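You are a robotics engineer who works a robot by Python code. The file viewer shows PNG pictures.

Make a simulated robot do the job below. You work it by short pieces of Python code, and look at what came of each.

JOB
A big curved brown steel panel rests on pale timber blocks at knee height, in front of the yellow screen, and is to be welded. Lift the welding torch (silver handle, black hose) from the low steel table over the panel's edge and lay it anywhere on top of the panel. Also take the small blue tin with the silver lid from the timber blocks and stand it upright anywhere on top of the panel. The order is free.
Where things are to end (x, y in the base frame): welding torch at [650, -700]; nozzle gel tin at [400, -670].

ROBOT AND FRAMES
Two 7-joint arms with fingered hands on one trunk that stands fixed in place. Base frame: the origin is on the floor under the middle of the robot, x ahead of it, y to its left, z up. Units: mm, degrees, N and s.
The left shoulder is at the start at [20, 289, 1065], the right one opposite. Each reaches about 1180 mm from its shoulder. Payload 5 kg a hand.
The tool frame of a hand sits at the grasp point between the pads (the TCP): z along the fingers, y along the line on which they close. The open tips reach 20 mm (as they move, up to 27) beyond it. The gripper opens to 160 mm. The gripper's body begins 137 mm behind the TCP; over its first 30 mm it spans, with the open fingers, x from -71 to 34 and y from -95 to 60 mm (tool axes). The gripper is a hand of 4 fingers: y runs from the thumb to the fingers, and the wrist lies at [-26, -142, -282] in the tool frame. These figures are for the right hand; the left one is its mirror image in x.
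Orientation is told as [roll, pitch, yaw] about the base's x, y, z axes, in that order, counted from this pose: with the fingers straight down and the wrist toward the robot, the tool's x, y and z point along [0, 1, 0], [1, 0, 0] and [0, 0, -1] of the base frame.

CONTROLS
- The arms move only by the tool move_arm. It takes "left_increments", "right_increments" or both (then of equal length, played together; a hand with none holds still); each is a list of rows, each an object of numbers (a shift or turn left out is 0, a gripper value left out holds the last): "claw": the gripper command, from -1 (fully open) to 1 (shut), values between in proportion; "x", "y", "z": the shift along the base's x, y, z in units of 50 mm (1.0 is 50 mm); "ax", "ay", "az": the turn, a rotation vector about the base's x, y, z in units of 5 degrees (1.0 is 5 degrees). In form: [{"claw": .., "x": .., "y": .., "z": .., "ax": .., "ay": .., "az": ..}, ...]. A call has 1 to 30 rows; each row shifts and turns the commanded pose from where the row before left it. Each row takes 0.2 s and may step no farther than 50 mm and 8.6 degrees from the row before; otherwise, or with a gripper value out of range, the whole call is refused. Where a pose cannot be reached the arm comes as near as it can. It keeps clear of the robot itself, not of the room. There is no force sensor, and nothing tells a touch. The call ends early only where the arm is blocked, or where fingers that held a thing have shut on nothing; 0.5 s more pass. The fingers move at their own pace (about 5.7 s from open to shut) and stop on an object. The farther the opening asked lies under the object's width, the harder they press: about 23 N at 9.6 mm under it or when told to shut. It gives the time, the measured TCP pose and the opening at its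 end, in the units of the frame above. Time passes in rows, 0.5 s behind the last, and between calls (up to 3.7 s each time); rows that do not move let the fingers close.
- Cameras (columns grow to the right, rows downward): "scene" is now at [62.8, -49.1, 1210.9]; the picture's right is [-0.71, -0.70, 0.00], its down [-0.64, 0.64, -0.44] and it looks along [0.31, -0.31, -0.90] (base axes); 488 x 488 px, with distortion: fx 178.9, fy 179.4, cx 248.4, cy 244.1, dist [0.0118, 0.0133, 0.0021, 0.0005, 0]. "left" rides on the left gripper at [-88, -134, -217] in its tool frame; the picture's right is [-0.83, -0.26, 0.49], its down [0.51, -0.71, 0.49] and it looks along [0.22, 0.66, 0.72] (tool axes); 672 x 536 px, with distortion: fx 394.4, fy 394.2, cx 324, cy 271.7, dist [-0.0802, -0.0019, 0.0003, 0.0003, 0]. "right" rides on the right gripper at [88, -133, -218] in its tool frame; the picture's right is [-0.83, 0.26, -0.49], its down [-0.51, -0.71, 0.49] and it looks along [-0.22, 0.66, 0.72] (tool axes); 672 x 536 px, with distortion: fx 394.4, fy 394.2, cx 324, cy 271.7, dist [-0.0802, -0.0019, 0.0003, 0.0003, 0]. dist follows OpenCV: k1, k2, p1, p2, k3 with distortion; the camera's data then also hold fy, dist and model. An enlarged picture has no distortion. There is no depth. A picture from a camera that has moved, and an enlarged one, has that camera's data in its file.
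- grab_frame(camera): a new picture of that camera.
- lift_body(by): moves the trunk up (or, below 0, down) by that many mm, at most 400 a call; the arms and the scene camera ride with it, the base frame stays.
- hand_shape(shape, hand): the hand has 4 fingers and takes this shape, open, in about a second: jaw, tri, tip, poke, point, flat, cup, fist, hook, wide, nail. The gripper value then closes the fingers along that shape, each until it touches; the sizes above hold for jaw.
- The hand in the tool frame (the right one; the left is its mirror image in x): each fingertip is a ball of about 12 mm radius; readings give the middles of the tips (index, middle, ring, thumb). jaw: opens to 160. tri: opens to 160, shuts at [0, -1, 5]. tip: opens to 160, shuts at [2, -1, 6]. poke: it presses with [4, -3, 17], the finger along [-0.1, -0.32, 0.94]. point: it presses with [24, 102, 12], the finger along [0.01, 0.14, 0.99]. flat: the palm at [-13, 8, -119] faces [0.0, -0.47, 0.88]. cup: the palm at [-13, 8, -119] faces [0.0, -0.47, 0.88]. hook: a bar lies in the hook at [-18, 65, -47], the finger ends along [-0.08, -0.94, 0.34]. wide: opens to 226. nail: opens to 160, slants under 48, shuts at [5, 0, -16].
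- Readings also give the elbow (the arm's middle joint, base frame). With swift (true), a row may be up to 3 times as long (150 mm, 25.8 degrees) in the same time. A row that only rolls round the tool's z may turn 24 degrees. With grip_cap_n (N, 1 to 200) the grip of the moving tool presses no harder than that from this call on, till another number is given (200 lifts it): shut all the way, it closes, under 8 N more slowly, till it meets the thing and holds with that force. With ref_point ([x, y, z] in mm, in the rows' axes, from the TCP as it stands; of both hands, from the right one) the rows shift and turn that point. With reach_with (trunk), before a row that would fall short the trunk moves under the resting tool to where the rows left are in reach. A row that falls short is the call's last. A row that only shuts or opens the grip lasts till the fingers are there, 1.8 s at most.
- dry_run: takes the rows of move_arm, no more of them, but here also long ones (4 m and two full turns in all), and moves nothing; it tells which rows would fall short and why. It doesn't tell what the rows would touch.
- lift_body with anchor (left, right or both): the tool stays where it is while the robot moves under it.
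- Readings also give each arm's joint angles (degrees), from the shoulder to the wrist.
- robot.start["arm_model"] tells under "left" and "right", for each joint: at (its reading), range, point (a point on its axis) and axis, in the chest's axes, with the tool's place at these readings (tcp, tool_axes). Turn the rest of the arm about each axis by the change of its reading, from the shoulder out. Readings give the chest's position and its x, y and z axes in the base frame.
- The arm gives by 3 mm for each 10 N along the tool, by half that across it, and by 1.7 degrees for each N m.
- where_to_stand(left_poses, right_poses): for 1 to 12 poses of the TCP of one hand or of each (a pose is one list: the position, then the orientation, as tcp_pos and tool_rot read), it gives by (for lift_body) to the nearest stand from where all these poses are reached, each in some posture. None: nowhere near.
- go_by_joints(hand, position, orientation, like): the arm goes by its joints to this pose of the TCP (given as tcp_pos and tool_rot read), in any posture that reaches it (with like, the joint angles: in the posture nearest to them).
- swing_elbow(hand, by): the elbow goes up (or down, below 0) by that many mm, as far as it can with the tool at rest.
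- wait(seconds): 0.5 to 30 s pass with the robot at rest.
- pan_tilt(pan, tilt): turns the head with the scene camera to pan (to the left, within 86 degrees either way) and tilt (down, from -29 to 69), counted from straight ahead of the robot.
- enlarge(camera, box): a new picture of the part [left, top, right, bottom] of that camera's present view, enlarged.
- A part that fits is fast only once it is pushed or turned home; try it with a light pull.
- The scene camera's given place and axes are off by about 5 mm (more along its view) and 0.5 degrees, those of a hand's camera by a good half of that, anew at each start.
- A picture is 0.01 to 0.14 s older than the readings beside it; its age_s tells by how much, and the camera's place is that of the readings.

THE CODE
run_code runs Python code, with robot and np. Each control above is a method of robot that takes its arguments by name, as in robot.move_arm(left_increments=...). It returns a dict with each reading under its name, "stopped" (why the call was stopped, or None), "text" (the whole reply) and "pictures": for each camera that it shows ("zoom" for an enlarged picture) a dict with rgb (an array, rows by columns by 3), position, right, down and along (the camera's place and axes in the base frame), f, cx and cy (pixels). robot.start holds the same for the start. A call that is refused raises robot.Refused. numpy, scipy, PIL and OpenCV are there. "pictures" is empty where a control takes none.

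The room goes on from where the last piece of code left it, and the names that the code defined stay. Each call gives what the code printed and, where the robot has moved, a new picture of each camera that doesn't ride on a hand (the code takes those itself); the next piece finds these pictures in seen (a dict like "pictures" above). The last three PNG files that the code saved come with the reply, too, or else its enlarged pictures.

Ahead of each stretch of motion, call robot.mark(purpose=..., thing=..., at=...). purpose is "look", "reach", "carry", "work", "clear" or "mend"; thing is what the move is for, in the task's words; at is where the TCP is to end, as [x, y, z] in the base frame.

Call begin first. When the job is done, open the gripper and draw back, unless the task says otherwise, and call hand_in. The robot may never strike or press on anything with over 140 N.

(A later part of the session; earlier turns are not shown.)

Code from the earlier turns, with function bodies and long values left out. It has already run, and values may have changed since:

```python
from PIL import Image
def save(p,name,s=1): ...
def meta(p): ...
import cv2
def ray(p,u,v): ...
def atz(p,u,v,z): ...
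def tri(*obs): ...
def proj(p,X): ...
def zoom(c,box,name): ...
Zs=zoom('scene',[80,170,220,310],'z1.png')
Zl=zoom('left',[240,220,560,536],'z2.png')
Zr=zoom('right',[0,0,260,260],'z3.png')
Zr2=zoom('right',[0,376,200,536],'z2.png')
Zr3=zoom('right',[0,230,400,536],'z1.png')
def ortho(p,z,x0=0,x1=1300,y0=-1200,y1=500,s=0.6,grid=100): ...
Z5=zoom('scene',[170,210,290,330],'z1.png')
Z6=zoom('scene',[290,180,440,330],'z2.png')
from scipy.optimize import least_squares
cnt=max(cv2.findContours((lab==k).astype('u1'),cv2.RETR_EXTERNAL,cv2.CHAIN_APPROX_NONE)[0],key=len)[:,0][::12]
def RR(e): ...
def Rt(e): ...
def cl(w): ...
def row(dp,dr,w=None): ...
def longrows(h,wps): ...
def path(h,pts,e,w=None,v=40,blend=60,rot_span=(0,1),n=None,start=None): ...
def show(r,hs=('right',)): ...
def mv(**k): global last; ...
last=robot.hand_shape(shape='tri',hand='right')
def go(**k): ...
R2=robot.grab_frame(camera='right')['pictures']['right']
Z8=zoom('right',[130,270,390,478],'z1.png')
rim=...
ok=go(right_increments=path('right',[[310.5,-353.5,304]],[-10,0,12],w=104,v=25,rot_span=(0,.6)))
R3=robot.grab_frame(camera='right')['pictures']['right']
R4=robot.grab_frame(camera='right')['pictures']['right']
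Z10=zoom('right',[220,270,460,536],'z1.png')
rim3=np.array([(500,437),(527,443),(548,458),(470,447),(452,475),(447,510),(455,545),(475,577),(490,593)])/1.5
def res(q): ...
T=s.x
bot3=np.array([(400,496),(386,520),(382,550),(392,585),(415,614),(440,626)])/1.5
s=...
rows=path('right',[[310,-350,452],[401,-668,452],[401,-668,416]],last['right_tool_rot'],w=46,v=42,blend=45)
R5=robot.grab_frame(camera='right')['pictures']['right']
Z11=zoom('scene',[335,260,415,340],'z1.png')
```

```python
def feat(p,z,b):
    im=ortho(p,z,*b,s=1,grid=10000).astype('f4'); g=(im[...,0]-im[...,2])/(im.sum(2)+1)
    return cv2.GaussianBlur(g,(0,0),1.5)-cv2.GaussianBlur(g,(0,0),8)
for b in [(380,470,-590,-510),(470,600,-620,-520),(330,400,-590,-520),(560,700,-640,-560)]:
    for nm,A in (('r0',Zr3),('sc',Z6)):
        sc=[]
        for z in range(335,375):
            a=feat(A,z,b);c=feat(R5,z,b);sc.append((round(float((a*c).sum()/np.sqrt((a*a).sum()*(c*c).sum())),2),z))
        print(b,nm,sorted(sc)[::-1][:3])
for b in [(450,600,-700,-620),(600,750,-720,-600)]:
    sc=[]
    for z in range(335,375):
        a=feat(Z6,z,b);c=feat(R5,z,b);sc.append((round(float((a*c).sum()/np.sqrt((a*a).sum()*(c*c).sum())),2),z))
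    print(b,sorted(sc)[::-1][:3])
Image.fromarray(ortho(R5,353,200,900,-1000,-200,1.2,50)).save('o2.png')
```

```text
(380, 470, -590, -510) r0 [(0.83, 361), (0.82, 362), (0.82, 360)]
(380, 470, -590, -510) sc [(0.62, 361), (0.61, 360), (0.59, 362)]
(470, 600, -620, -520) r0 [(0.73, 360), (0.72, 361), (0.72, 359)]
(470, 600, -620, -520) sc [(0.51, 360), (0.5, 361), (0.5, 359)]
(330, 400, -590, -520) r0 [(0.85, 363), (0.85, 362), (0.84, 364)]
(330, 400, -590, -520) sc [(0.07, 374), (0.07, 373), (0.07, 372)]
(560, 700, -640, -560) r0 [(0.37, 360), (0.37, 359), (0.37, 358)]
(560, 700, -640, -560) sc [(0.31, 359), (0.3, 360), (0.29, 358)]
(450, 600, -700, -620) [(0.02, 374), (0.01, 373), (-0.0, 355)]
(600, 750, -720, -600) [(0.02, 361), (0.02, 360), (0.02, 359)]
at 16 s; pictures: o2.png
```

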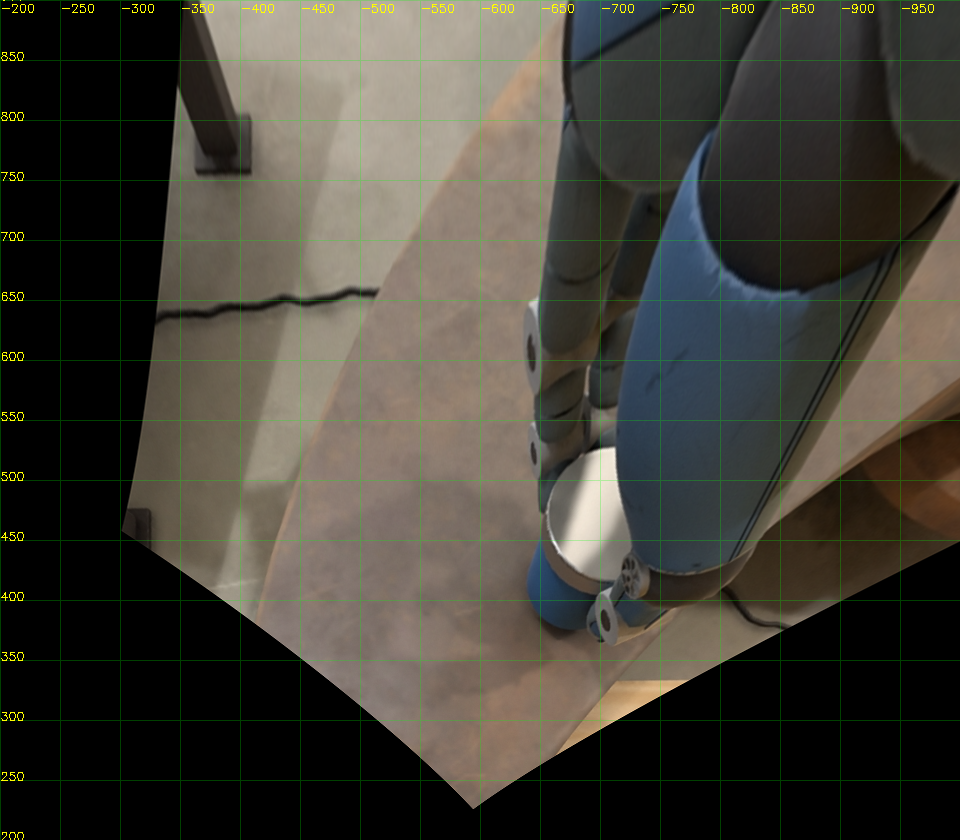

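```python
robot.mark(purpose='carry',thing='small blue tin with the silver lid',at=[401,-669,396])
go(right_increments=path('right',[[401,-669,395.5]],[-9.8,0,11.8],n=5))
R6=robot.grab_frame(camera='right')['pictures']['right'];save(R6,'r.png',1.5)
Z12=zoom('scene',[335,260,415,340],'z1.png');save(Z12,'z1.png',2)
for b in [(380,470,-590,-510),(330,400,-590,-520)]:
    sc=[]
    for z in range(345,375):
        a=feat(Zr3,z,b);c=feat(R6,z,b);sc.append((round(float((a*c).sum()/np.sqrt((a*a).sum()*(c*c).sum())),2),z))
    print(b,sorted(sc)[::-1][:3])
```

```text
t 17.6 stopped None chest [7.2, -3.8, 1064.3]
right [400.9, -668.4, 399.6] [-9.6, -0.1, 11.9] 60.2 [[15.2, 40.9, 6.2], [-14.9, 39.7, 6.3], [-44.9, -7.2, -103.2], [-0.4, -47.8, 5.1]] [102.8, 49.0, -18.9, 103.5, -52.4, 48.8, -13.5] [305.3, -632.6, 1093.6]
["right joints allow a turn about the tool's z of: [340.0, -280.0]"]
(488, 488, 3) {'position': array([  97. ,  -11.3, 1227.6]), 'right': array([-0.09, -1.  , -0.  ]), 'down': array([-0.77,  0.07, -0.64]), 'along': array([ 0.64, -0.05, -0.77]), 'f': 1103.5, 'cx': -523.1, 'cy': -94.0, 'age_s': 0.037}
(380, 470, -590, -510) [(0.89, 360), (0.88, 361), (0.87, 359)]
(330, 400, -590, -520) [(0.87, 361), (0.86, 362), (0.86, 360)]
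at 18 s; pictures: scene, r.png, z1.png
```

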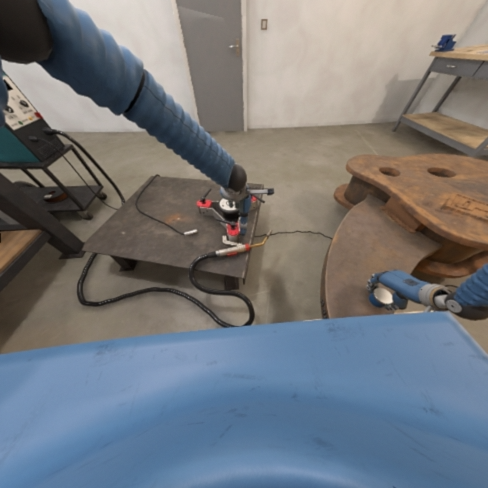

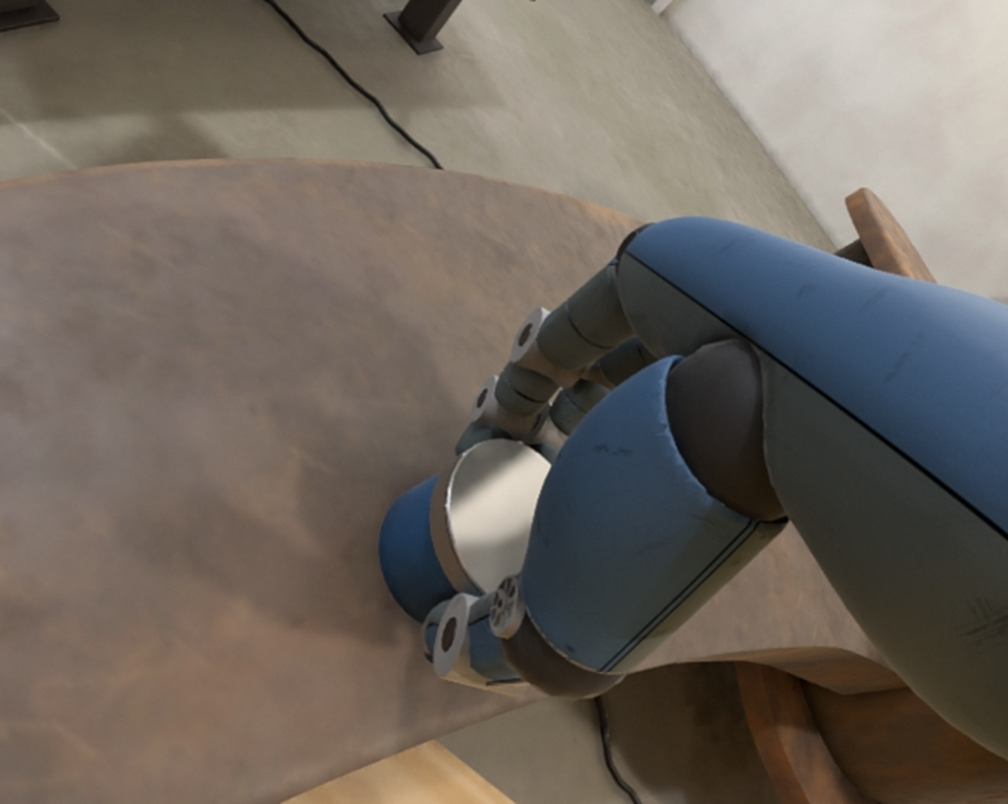

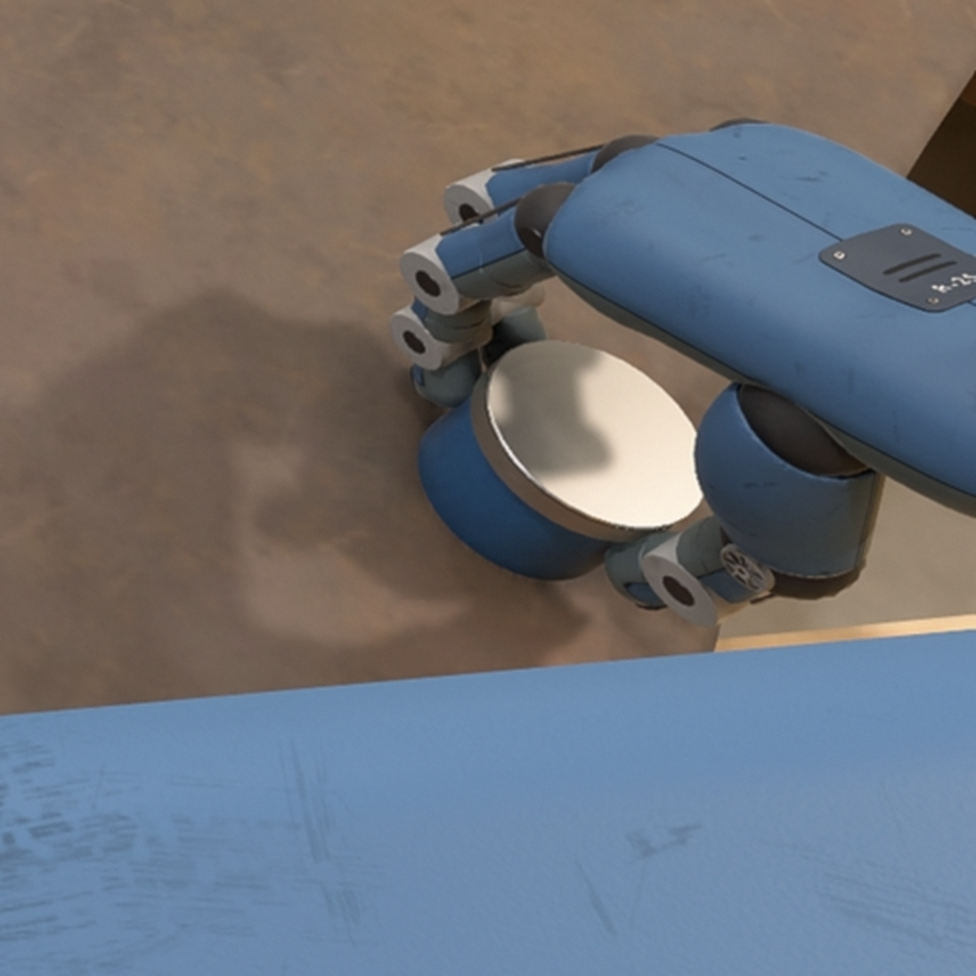

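```python
robot.mark(purpose='clear',thing='small blue tin with the silver lid',at=[403,-660,470])
go(right_increments=[{'claw':cl(92)}]+path('right',[[403,-660,474]],[-8,0,11.5],w=92,v=28))
R7=robot.grab_frame(camera='right')['pictures']['right'];save(R7,'r0.png',1.5)
if last['stopped'] is None and last['right_width']>85:
    robot.mark(purpose='reach',thing='welding torch',at=[787,99,324])
    rr=path('right',[[700,20,500],[786,98,405]],[0,0,10],w=86,blend=100,n=29)
    ll=path('left',[[600,450,720]],[0,0,-25],n=20)+[{}]*9
    go(right_increments=rr,left_increments=ll)
    R8=robot.grab_frame(camera='right')['pictures']['right'];save(R8,'r.png',1.5)
    L8=robot.grab_frame(camera='left')['pictures']['left'];save(L8,'l.png',1.5)
```

```text
t 20.5 stopped None chest [8.2, -4.8, 1066.1]
right [404.4, -659.5, 469.0] [-8.1, 0.3, 11.7] 91.2 [[15.0, 58.3, 6.2], [-14.9, 57.6, 6.5], [-45.8, -10.6, -87.3], [0.5, -59.1, 4.3]] [115.8, 46.4, -28.3, 110.8, -55.8, 46.7, -10.2] [297.8, -625.3, 1168.9]
["right joints allow a turn about the tool's z of: [340.0, -280.0]"]
t 27.8 stopped None chest [7.8, 5.0, 1062.5]
left [599.2, 453.3, 720.5] [-0.2, -0.1, -25.0] 159.4 [[-10.6, 91.2, 4.9], [18.6, 92.8, 5.4], [48.8, 92.8, -0.2], [0.0, -93.4, 2.9]] [149.5, 43.4, -7.3, 115.6, 23.9, -2.7, -86.6] [212.5, 597.8, 1325.3]
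right [785.4, 101.0, 406.0] [0.1, -0.1, 9.7] 84.7 [[15.7, 55.2, 5.9], [-15.0, 55.4, 6.4], [-45.8, -10.6, -87.3], [-0.3, -55.6, 4.6]] [83.3, -13.3, 30.4, 53.1, 63.8, 27.2, -81.7] [443.2, -168.2, 986.1]
["left joints allow a turn about the tool's z of: [180.0, -360.0]", "right joints allow a turn about the tool's z of: [40.0, -20.0]"]
at 28 s; pictures: scene, r0.png, r.png, l.png
```

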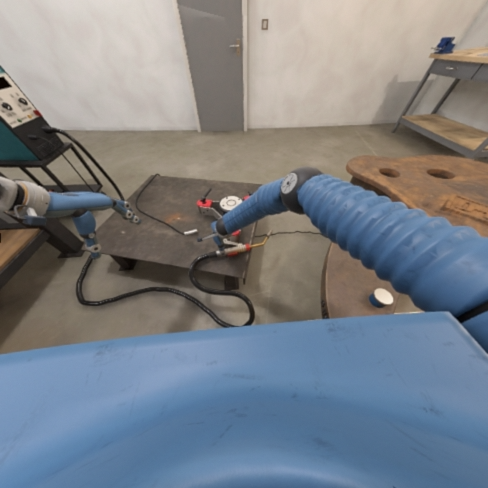

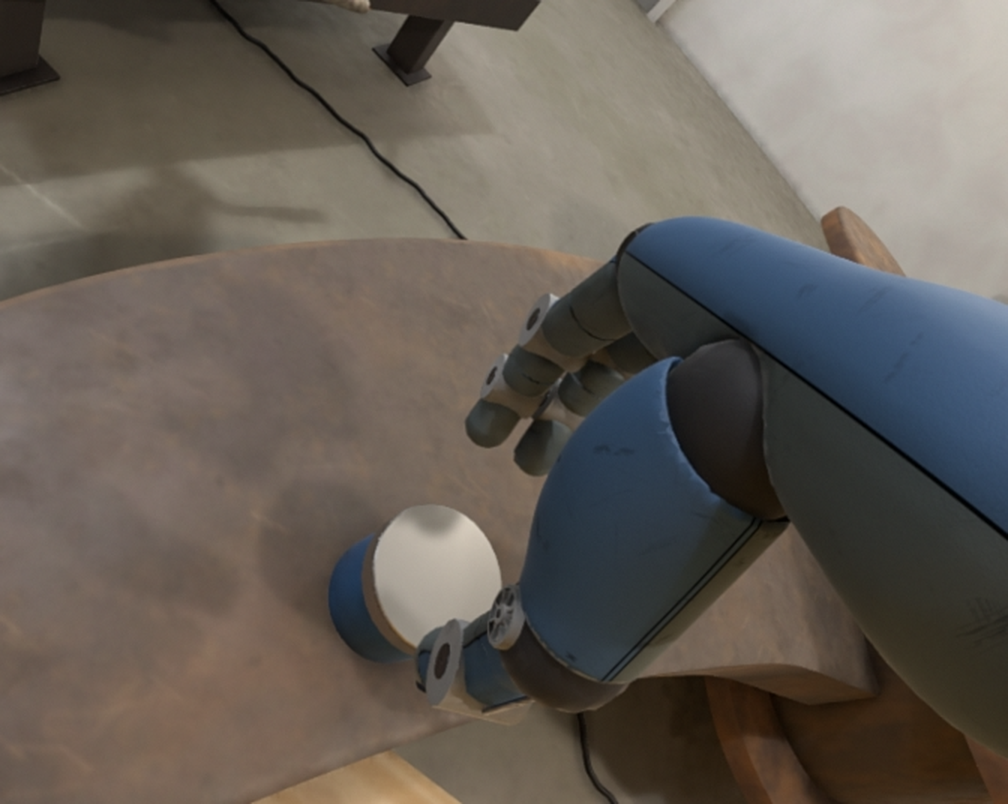

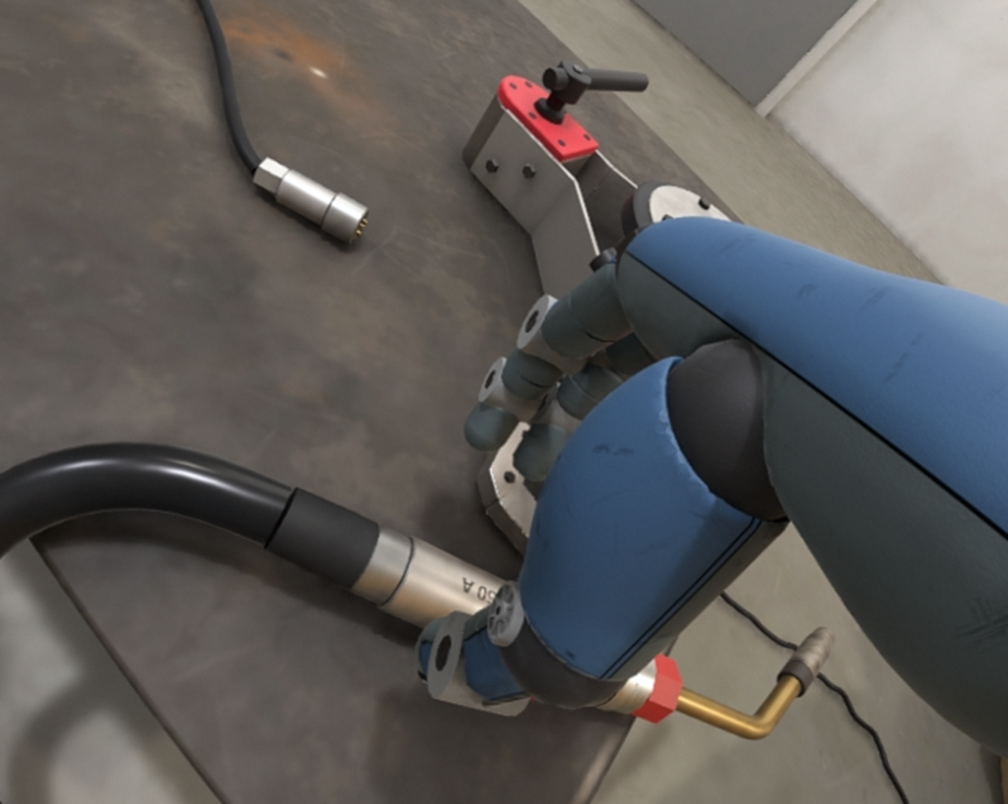

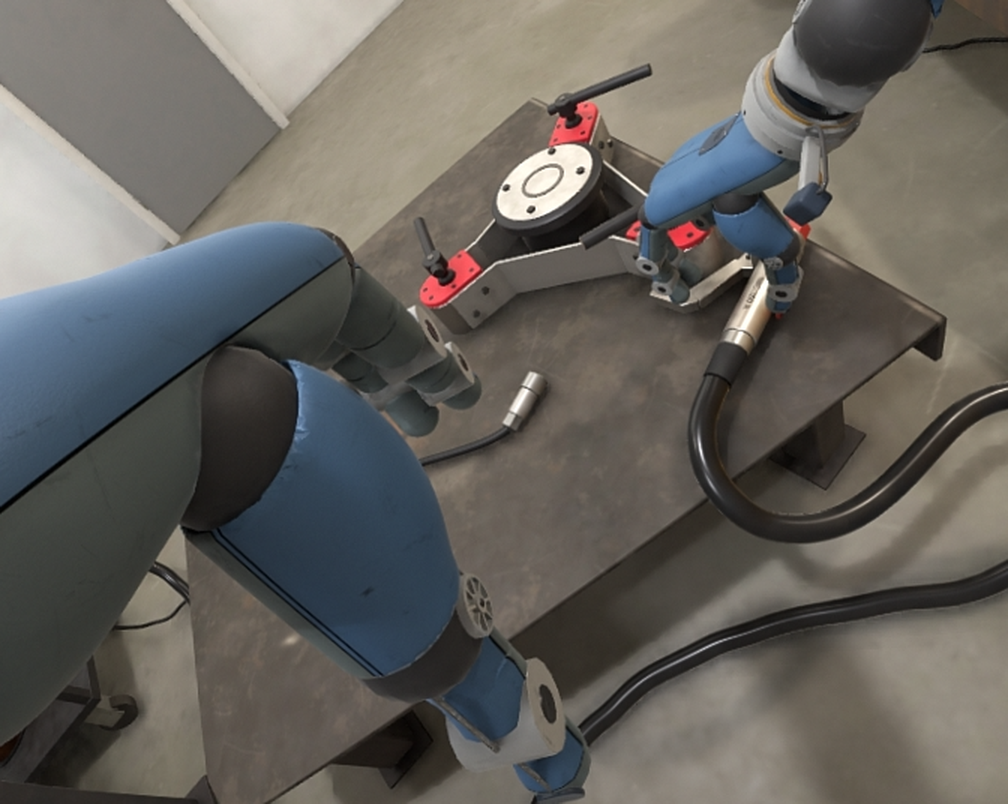

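```python
Z13=zoom('left',[390,90,600,270],'z1.png');save(Z13,'z1.png',1.5)
Z14=zoom('scene',[190,195,270,275],'z2.png');save(Z14,'z2.png',2)
Z15=zoom('right',[160,260,400,460],'z3.png');save(Z15,'z3.png',1.5)
print('cap bolt',tri((Z5,498/2,189/2),(Zl,240,205),(Zs,165,183)))
print('cap bolt2',tri((Z5,534/2,187/2),(Zl,265,189),(Zr,258,181)))
print('bolt2',tri((R8,509/1.5,477/1.5),(Zl,230,257),(Z5,444/2,254/2)))
print('neck',tri((R8,680/1.5,700/1.5),(Zl,399,240),(Z5,645/2,301/2),(Zr,283,314),(R2,427/1.5,50/1.5)))
print('tip',tri((R8,823/1.5,633/1.5),(Zl,488,35),(Z5,821/2,164/2),(Zr,507,344),(R2,578/1.5,119/1.5)))
print('corner',tri((L8,944/1.5,317/1.5),(Z5,603/2,556/2),(Zr,52,420),(R2,262/1.5,90/1.5)))
```

```text
(538, 672, 3) {'position': array([442.8, 433.5, 938.4]), 'right': array([-0.59, -0.65, -0.49]), 'down': array([-0.43,  0.76, -0.49]), 'along': array([ 0.69, -0.08, -0.72]), 'f': 1098.6, 'cx': -167.4, 'cy': 542.1, 'age_s': 0.043}
(488, 488, 3) {'position': array([  98.6,   -2. , 1228.2]), 'right': array([-0.09, -1.  ,  0.  ]), 'down': array([-0.77,  0.06, -0.64]), 'along': array([ 0.64, -0.06, -0.77]), 'f': 1091.8, 'cx': 355.9, 'cy': 299.5, 'age_s': 0.045}
(538, 672, 3) {'position': array([638.6, 163.6, 622.2]), 'right': array([ 0.39, -0.78,  0.48]), 'down': array([-0.61, -0.62, -0.49]), 'along': array([ 0.68, -0.1 , -0.72]), 'f': 1023.9, 'cx': 455.8, 'cy': 30.9, 'age_s': 0.042}
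cap bolt (array([884.9,  32.1, 397.2]), [1.2, 1.3, 2.4])
cap bolt2 (array([893.4,   6.3, 387.6]), [2.1, 2.2, 1.8])
bolt2 (array([881.1,  83.2, 328.4]), [1.2, 1.1, 1.9])
neck (array([816.6, -75.6, 328.4]), [6.1, 3.7, 2.5, 5.0, 4.9])
tip (array([ 976.9, -245.5,  305.7]), [1.8, 1.4, 1.5, 3.7, 3.8])
corner (array([610.5, -22.8, 297. ]), [2.0, 5.8, 2.0, 3.4])
at 28 s; pictures: z1.png, z2.png, z3.png
```

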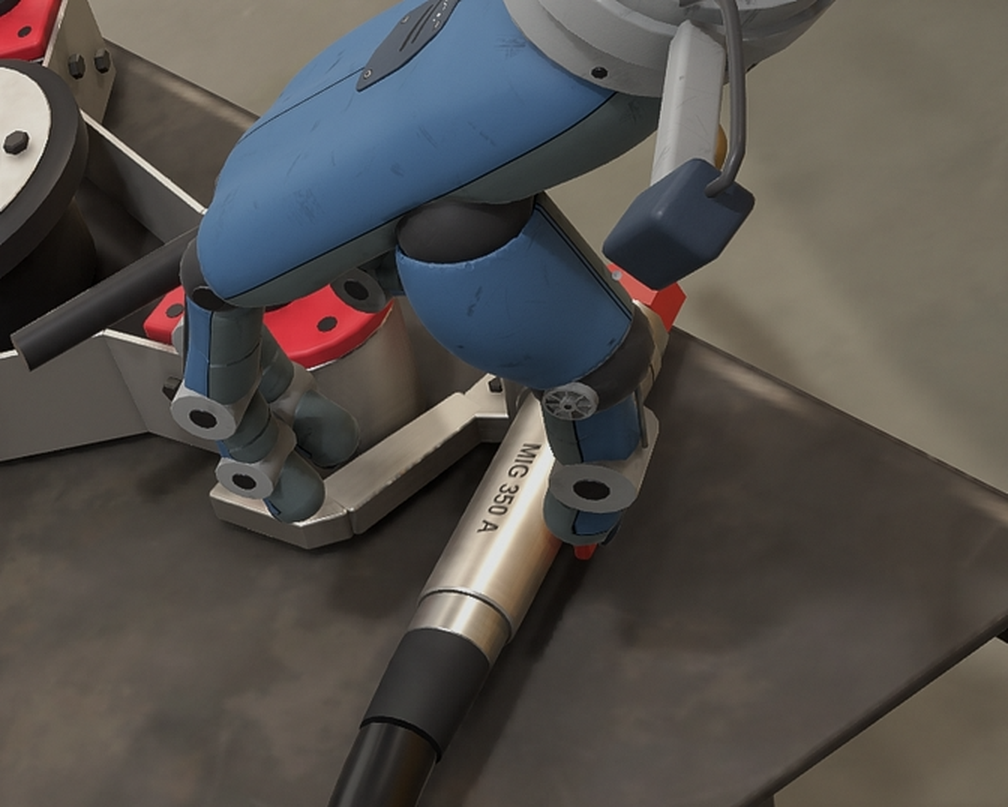

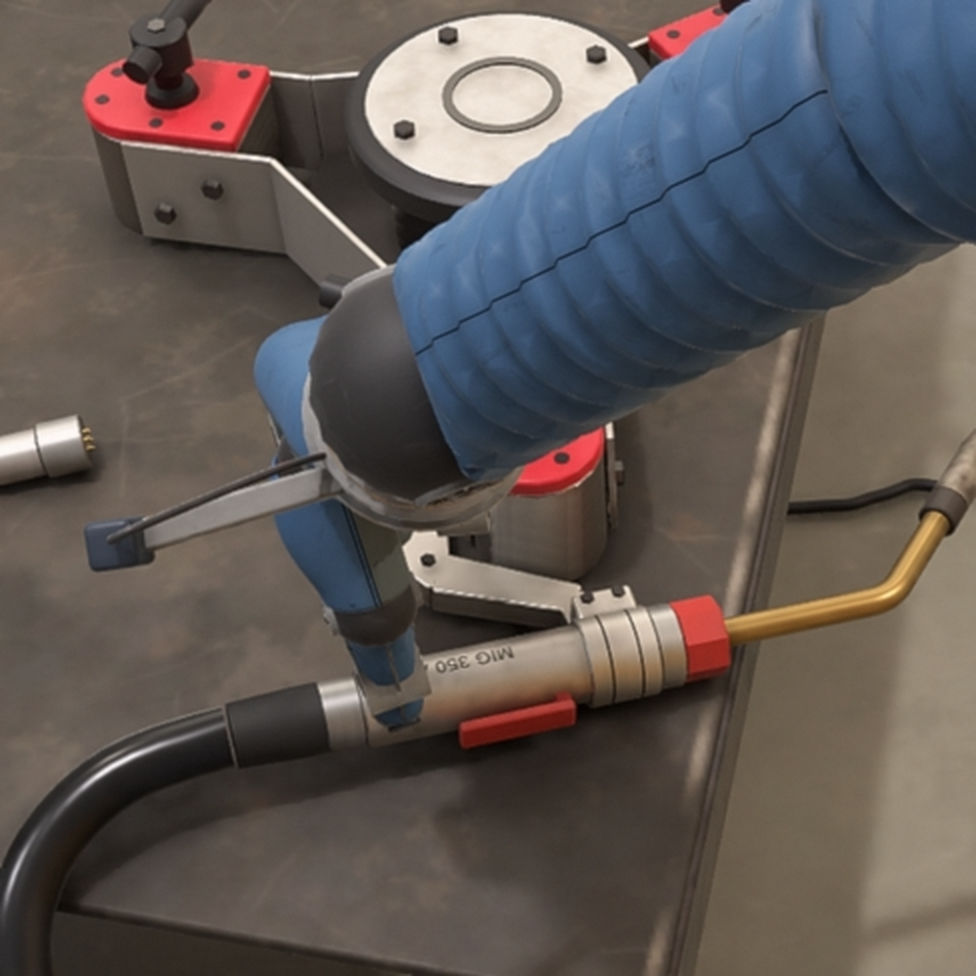

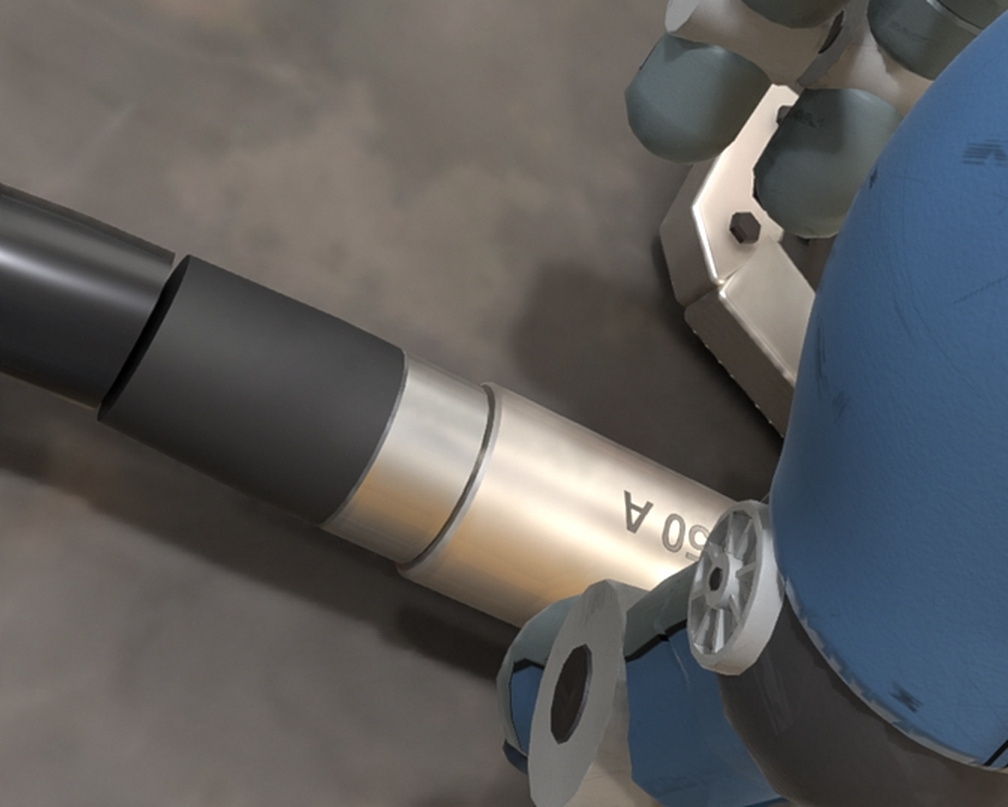

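```python
step=tri((Z15,(492+397)/3,(382+570)/3),(Z13,(419+512)/3,(598+638)/3),(Z14,(354+369)/4,(674+747)/4),(Z5,(394+404)/4,(329+380)/4),(Zr,41,203));print('step',step)
print('sleeve',tri((Z15,(188+98)/3,(256+418)/3),(Z13,(360+441)/3,(722+758)/3),(Z14,(224+238)/4,(705+768)/4)))
print('step2',tri((Z15,(492+397)/3,(382+570)/3),(Z13,(419+512)/3,(598+638)/3)))
o,a=ray(Z15,492/1.5,382/1.5);o,b=ray(Z15,397/1.5,570/1.5);print('dia',np.linalg.norm(a-b)*np.linalg.norm(step[0]-o))
print('A',tri((Z15,636/1.5,510/1.5),(Z13,488/1.5,526/1.5),(Zl,246,348),(Z5,441/2,329/2)))
print('M',tri((Z13,532/1.5,451/1.5),(Zl,288,317),(Z14,506/2,654/2)))
print('trig',tri((Z13,583/1.5,552/1.5),(Z14,462/2,738/2),(Zl,284,373),(Zr,88,250)))
print('br corner top',tri((Z15,720/1.5,290/1.5),(Z13,352/1.5,514/1.5),(Z14,434/2,590/2)))
print('br corner bot',tri((Z15,686/1.5,312/1.5),(Z13,355/1.5,534/1.5),(Z14,434/2,611/2)))
print('lever end',tri((Z13,20/1.5,350/1.5),(Z5,375/2,76/2),(Zr,196,29)))
print('ring joint',ray(Z13,356/1.5,290/1.5))
o,w=ray(Z13,356/1.5,290/1.5);M=Rt(last['right_tool_rot']);ot=M.T@(o-last['right_tcp_pos']);wt=M.T@w;print(ot+wt*(-34-ot[0])/wt[0])
def featg(p,z,b):
    im=ortho(p,z,*b,s=1,grid=10000).astype('f4'); g=np.log(im.sum(2)+1)
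    return cv2.GaussianBlur(g,(0,0),2)-cv2.GaussianBlur(g,(0,0),8)
for b in [(820,930,150,280),(930,1100,330,500)]:
    sc=[]
    for z in range(285,320):
        a=featg(R8,z,b);c=featg(L8,z,b);sc.append((round(float((a*c).sum()/np.sqrt((a*a).sum()*(c*c).sum())),2),z))
    print(b,sorted(sc)[::-1][:3])
```

```text
step (array([776.3, 117.1, 334.1]), [1.1, 2.4, 2.9, 2.6, 4.7])
sleeve (array([764.7, 180.3, 334.2]), [0.8, 1.4, 2.0])
step2 (array([781.4, 114.9, 324.7]), [0.5, 0.5])
dia 40.079750036063736
A (array([785.4,  84.4, 352.5]), [1.4, 2.2, 2.0, 2.7])
M (array([795.6,  41.5, 347. ]), [1.9, 1.3, 3.0])
trig (array([759. ,  67.2, 327.2]), [2.2, 3.6, 1.7, 1.2])
br corner top (array([869.5,  79.4, 314.5]), [1.4, 3.3, 2.0])
br corner bot (array([869.7,  80.5, 298.6]), [1.2, 1.6, 0.7])
lever end (array([980.7, 127.7, 435. ]), [1.1, 2.8, 3.0])
ring joint (array([442.8, 433.5, 938.4]), array([ 0.54, -0.51, -0.67]))
[-34.    39.92 -56.26]
(820, 930, 150, 280) [(0.95, 295), (0.95, 294), (0.95, 293)]
(930, 1100, 330, 500) [(0.64, 309), (0.64, 308), (0.64, 307)]
at 28 s; pictures: none, as the robot has not moved
```

```python
G=[784.5,97.5,322]
robot.mark(purpose='reach',thing='welding torch',at=G)
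ok=go(right_increments=path('right',[G],[0,0,10.3],w=76,v=24))
if ok and last['stopped'] is None and np.linalg.norm(np.array(last['right_tcp_pos'])-G)<4.5:
    mv(right_increments=[{'claw':1},{}])
R9=robot.grab_frame(camera='right')['pictures']['right'];save(R9,'r.png',1.5)
Z16=zoom('left',[390,110,600,290],'z1.png');save(Z16,'z1.png',1.5)
Z17=zoom('scene',[190,205,270,285],'z2.png');save(Z17,'z2.png',2)
```

```text
t 29.9 stopped None chest [7.6, 5.1, 1062.5]
right [786.2, 95.5, 321.2] [0.0, 0.0, 10.3] 75.5 [[16.3, 49.8, 5.8], [-15.2, 49.7, 7.1], [-45.8, -10.6, -87.3], [0.2, -51.8, 6.0]] [69.5, -15.9, 28.8, 34.2, 70.1, 22.9, -94.1] [409.6, -150.1, 888.4]
["right joints allow a turn about the tool's z of: [20.0, -10.0]"]
t 33.2 stopped None chest [7.9, 5.1, 1062.5]
right [785.7, 96.1, 320.6] [0.0, 0.1, 10.2] 23.5 [[14.9, 18.1, 5.6], [-15.3, 19.4, 6.4], [-45.2, -10.9, -100.8], [0.7, -25.7, 2.9]] [69.4, -15.9, 28.9, 34.1, 70.2, 22.9, -94.2] [409.7, -151.0, 885.4]
(538, 672, 3) {'position': array([443. , 433.4, 938.3]), 'right': array([-0.59, -0.65, -0.48]), 'down': array([-0.43,  0.76, -0.49]), 'along': array([ 0.69, -0.08, -0.72]), 'f': 1107.6, 'cx': -169.5, 'cy': 484.0, 'age_s': 0.021}
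(488, 488, 3) {'position': array([  98.8,   -2. , 1228.1]), 'right': array([-0.09, -1.  ,  0.  ]), 'down': array([-0.77,  0.06, -0.64]), 'along': array([ 0.64, -0.06, -0.77]), 'f': 1090.7, 'cx': 356.0, 'cy': 238.7, 'age_s': 0.024}
at 33 s; pictures: scene, r.png, z1.png, z2.png
```

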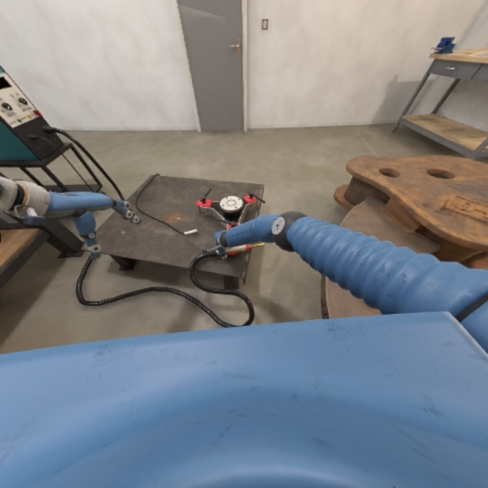

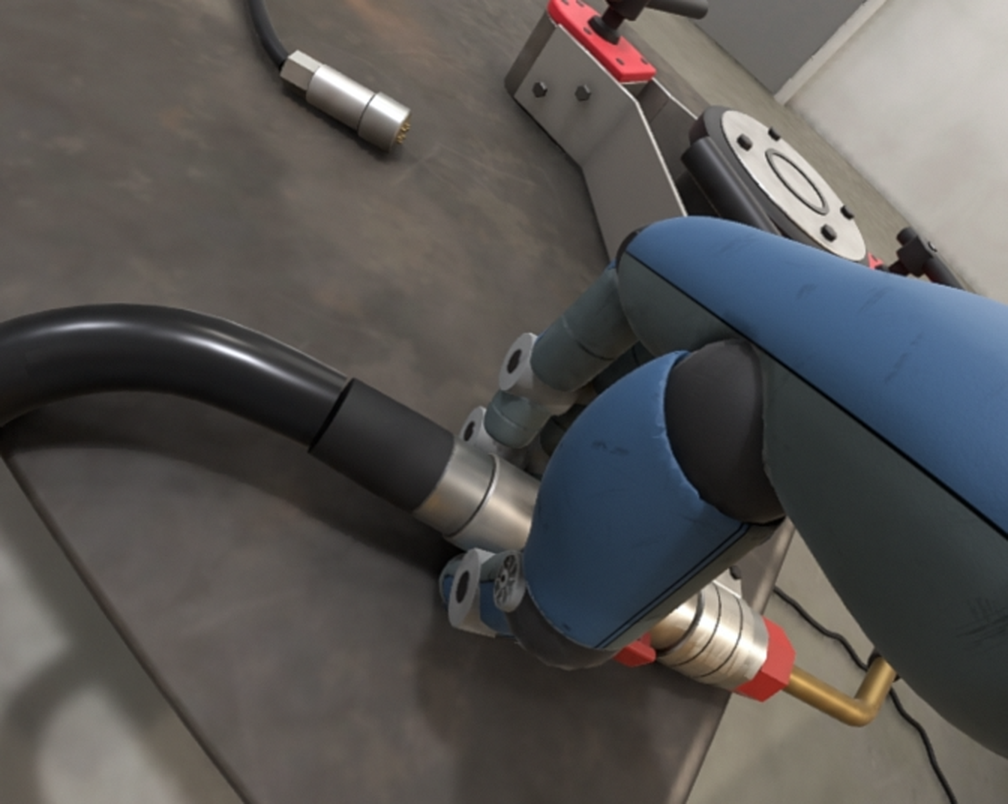

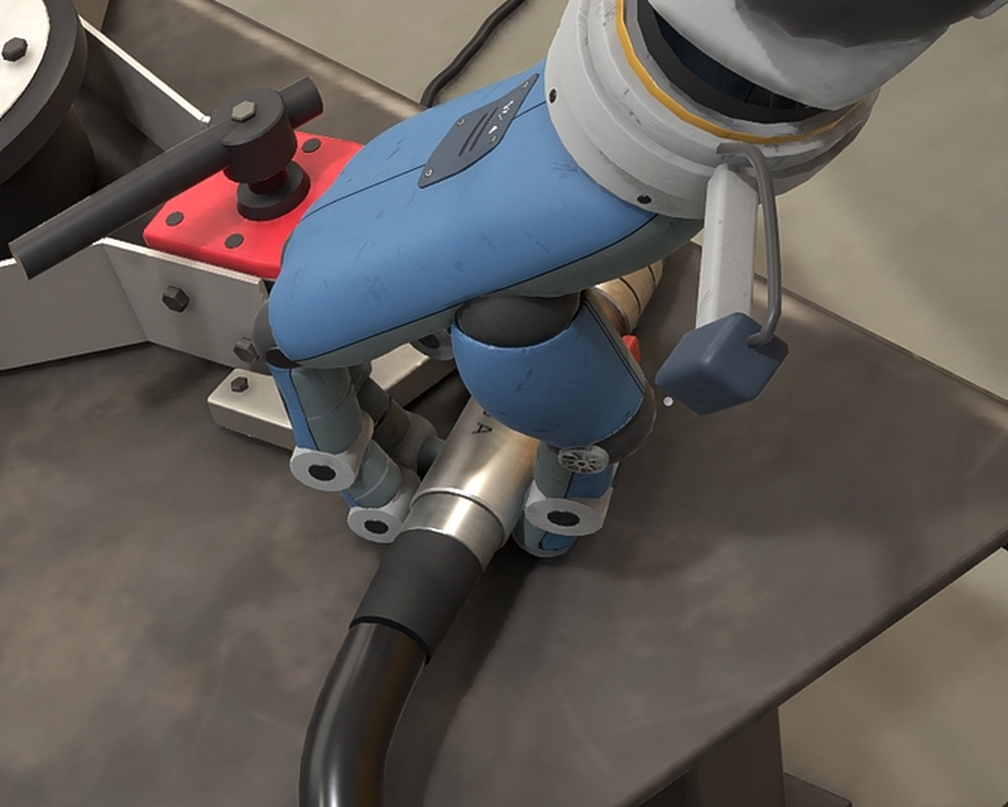

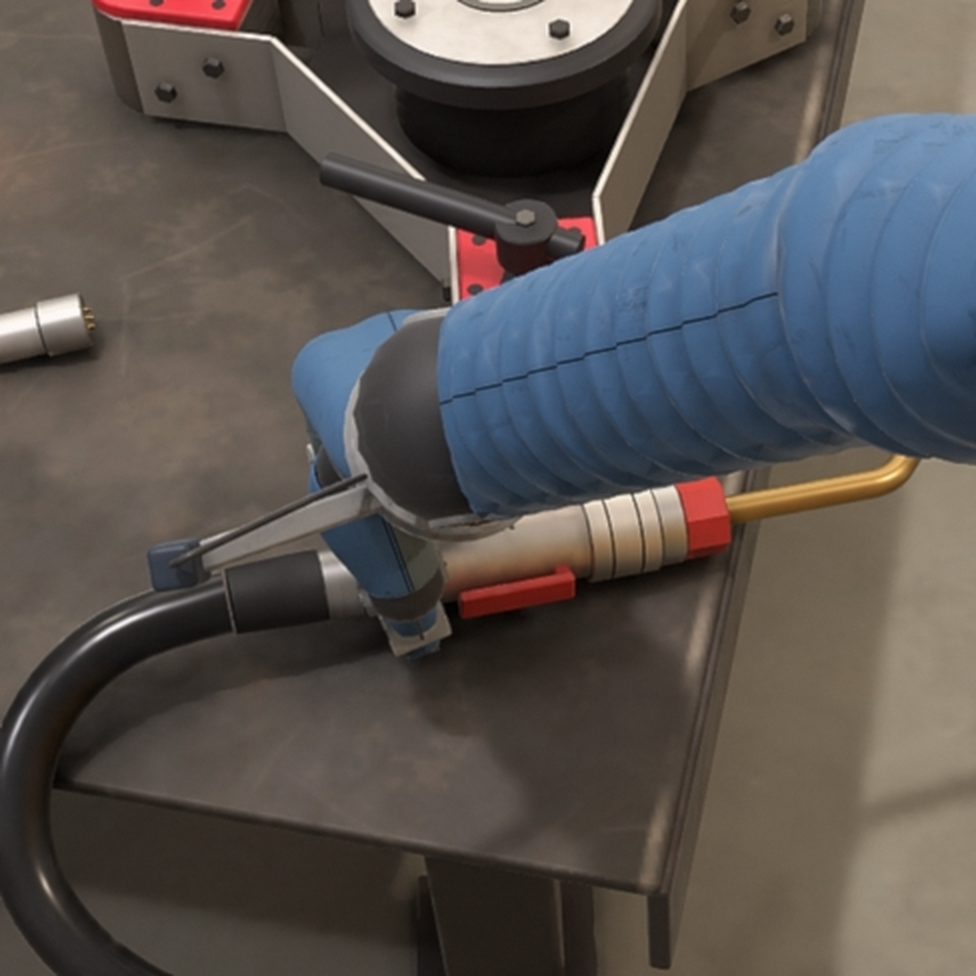

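```python
robot.mark(purpose='carry',thing='welding torch',at=[640,-640,383])
go(right_increments=path('right',[[780,99,355],[690,85,450]],[0,0,10],v=26,blend=25))
def looks(lb=(380,60,672,400),sb=(150,190,300,340)):
    global RA,ZA,ZB
    RA=robot.grab_frame(camera='right')['pictures']['right'];save(RA,'r.png',1.5)
    ZA=robot.enlarge(camera='left',box=list(lb))['pictures']['zoom'];save(ZA,'z1.png',1.5)
    ZB=robot.enlarge(camera='scene',box=list(sb))['pictures']['zoom'];save(ZB,'z2.png',2)
looks()
```

```text
t 36.3 stopped stopped in row 10 (right hand): the held thing left the tool; the commanded pose is now the measured one chest [7.7, 4.9, 1062.7]
right [688.5, 86.7, 448.3] [0.5, -0.5, 10.8] 2.1 [[15.4, 5.4, 5.1], [-15.5, 4.3, 4.0], [-44.6, -7.6, -104.2], [0.0, -9.7, 2.3]] [93.7, -8.2, 33.7, 81.4, 43.1, 38.1, -57.9] [459.0, -205.0, 1065.6]
["right joints allow a turn about the tool's z of: [80.0, -100.0]", 'stopped in row 10 (right hand): the held thing left the tool; the commanded pose is now the measured one']
at 36 s; pictures: scene, r.png, z1.png, z2.png
```

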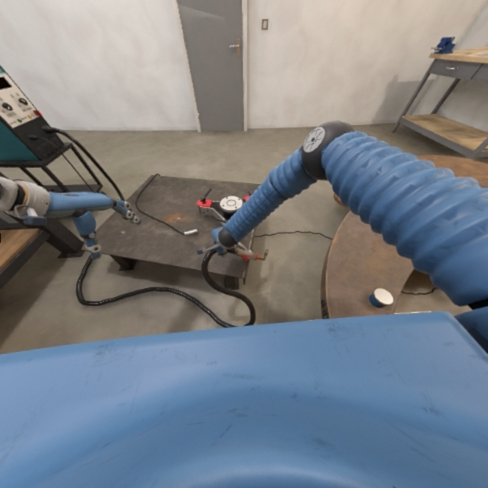

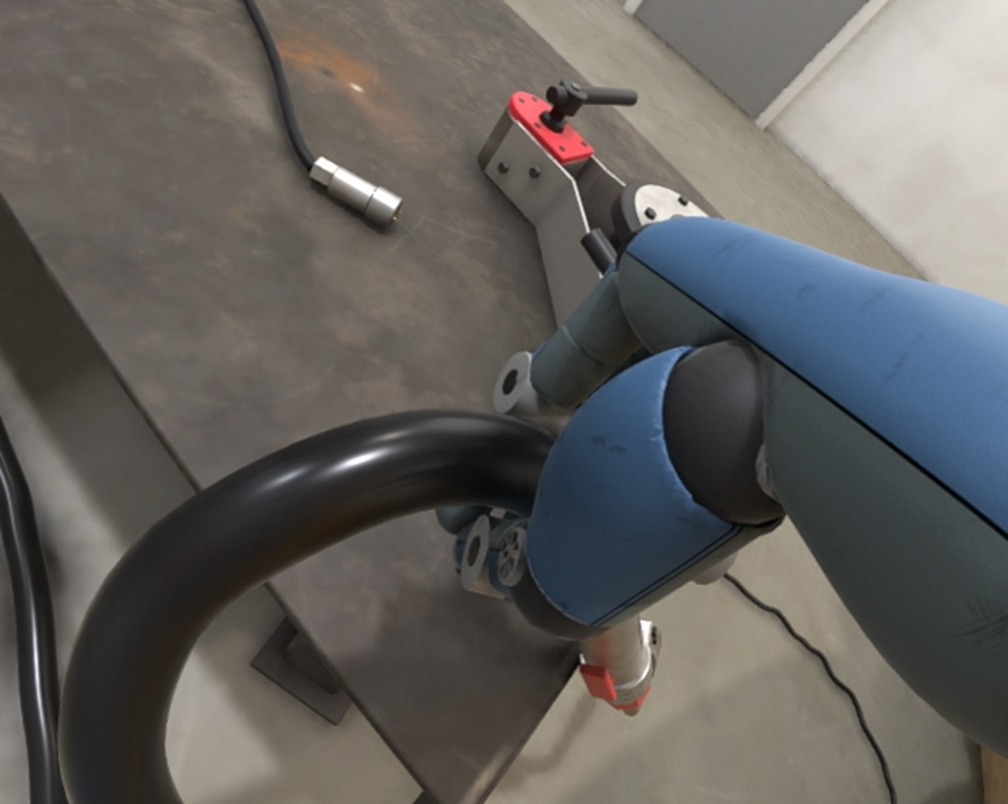

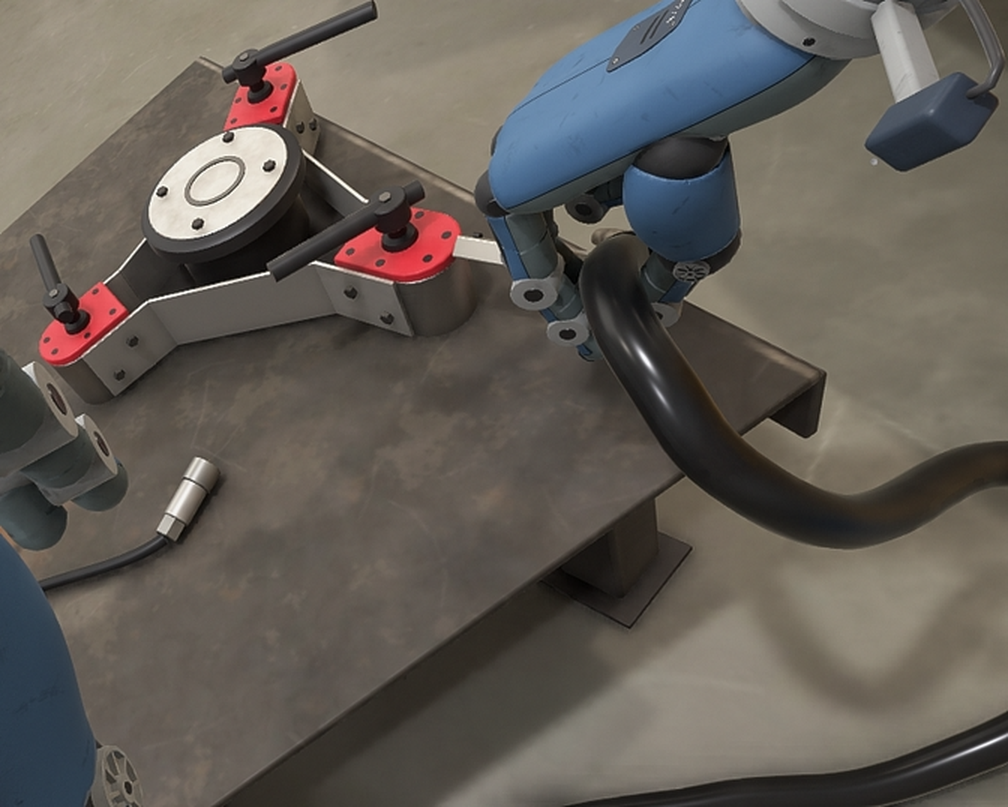

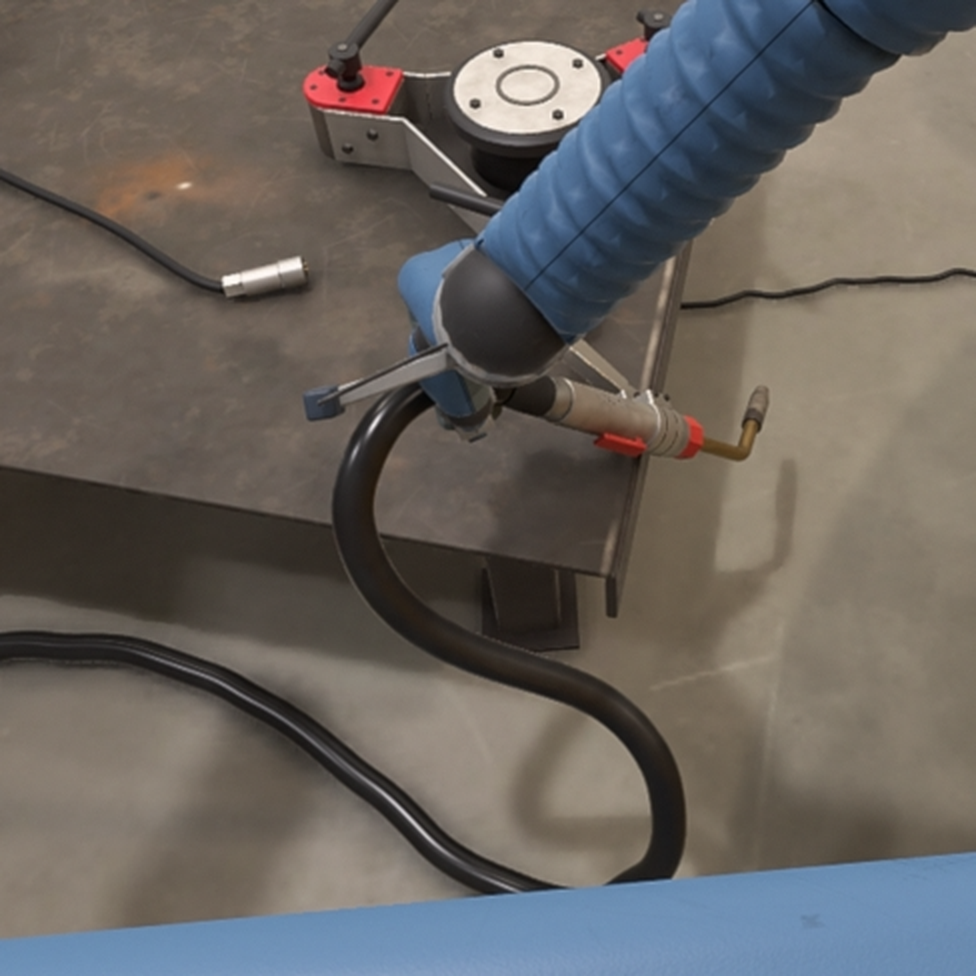

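```python
RB=robot.grab_frame(camera='right')['pictures']['right'];print(np.abs(RB['rgb'].astype(int)-RA['rgb']).mean())
Z18=zoom('right',[280,320,500,496],'z1.png');save(Z18,'z1.png',1.5)
Z19=zoom('scene',[198,215,278,295],'z2.png');save(Z19,'z2.png',2)
Z20=zoom('left',[490,120,630,232],'z3.png');save(Z20,'z3.png',1.5)
```

```text
1.0301135690594645
(538, 672, 3) {'position': array([537.9, 146.2, 665.3]), 'right': array([ 0.41, -0.78,  0.48]), 'down': array([-0.6 , -0.63, -0.5 ]), 'along': array([ 0.69, -0.08, -0.72]), 'f': 1135.4, 'cx': 135.7, 'cy': -139.5, 'age_s': 0.034}
(488, 488, 3) {'position': array([  98.6,   -2.2, 1228.3]), 'right': array([-0.09, -1.  ,  0.  ]), 'down': array([-0.77,  0.06, -0.64]), 'along': array([ 0.64, -0.06, -0.77]), 'f': 1091.8, 'cx': 307.3, 'cy': 178.2, 'age_s': 0.037}
(538, 672, 3) {'position': array([442.7, 433.2, 938.1]), 'right': array([-0.59, -0.65, -0.48]), 'down': array([-0.43,  0.76, -0.49]), 'along': array([ 0.69, -0.08, -0.72]), 'f': 1649.9, 'cx': -705.2, 'cy': 695.1, 'age_s': 0.035}
at 36 s; pictures: z1.png, z2.png, z3.png
```

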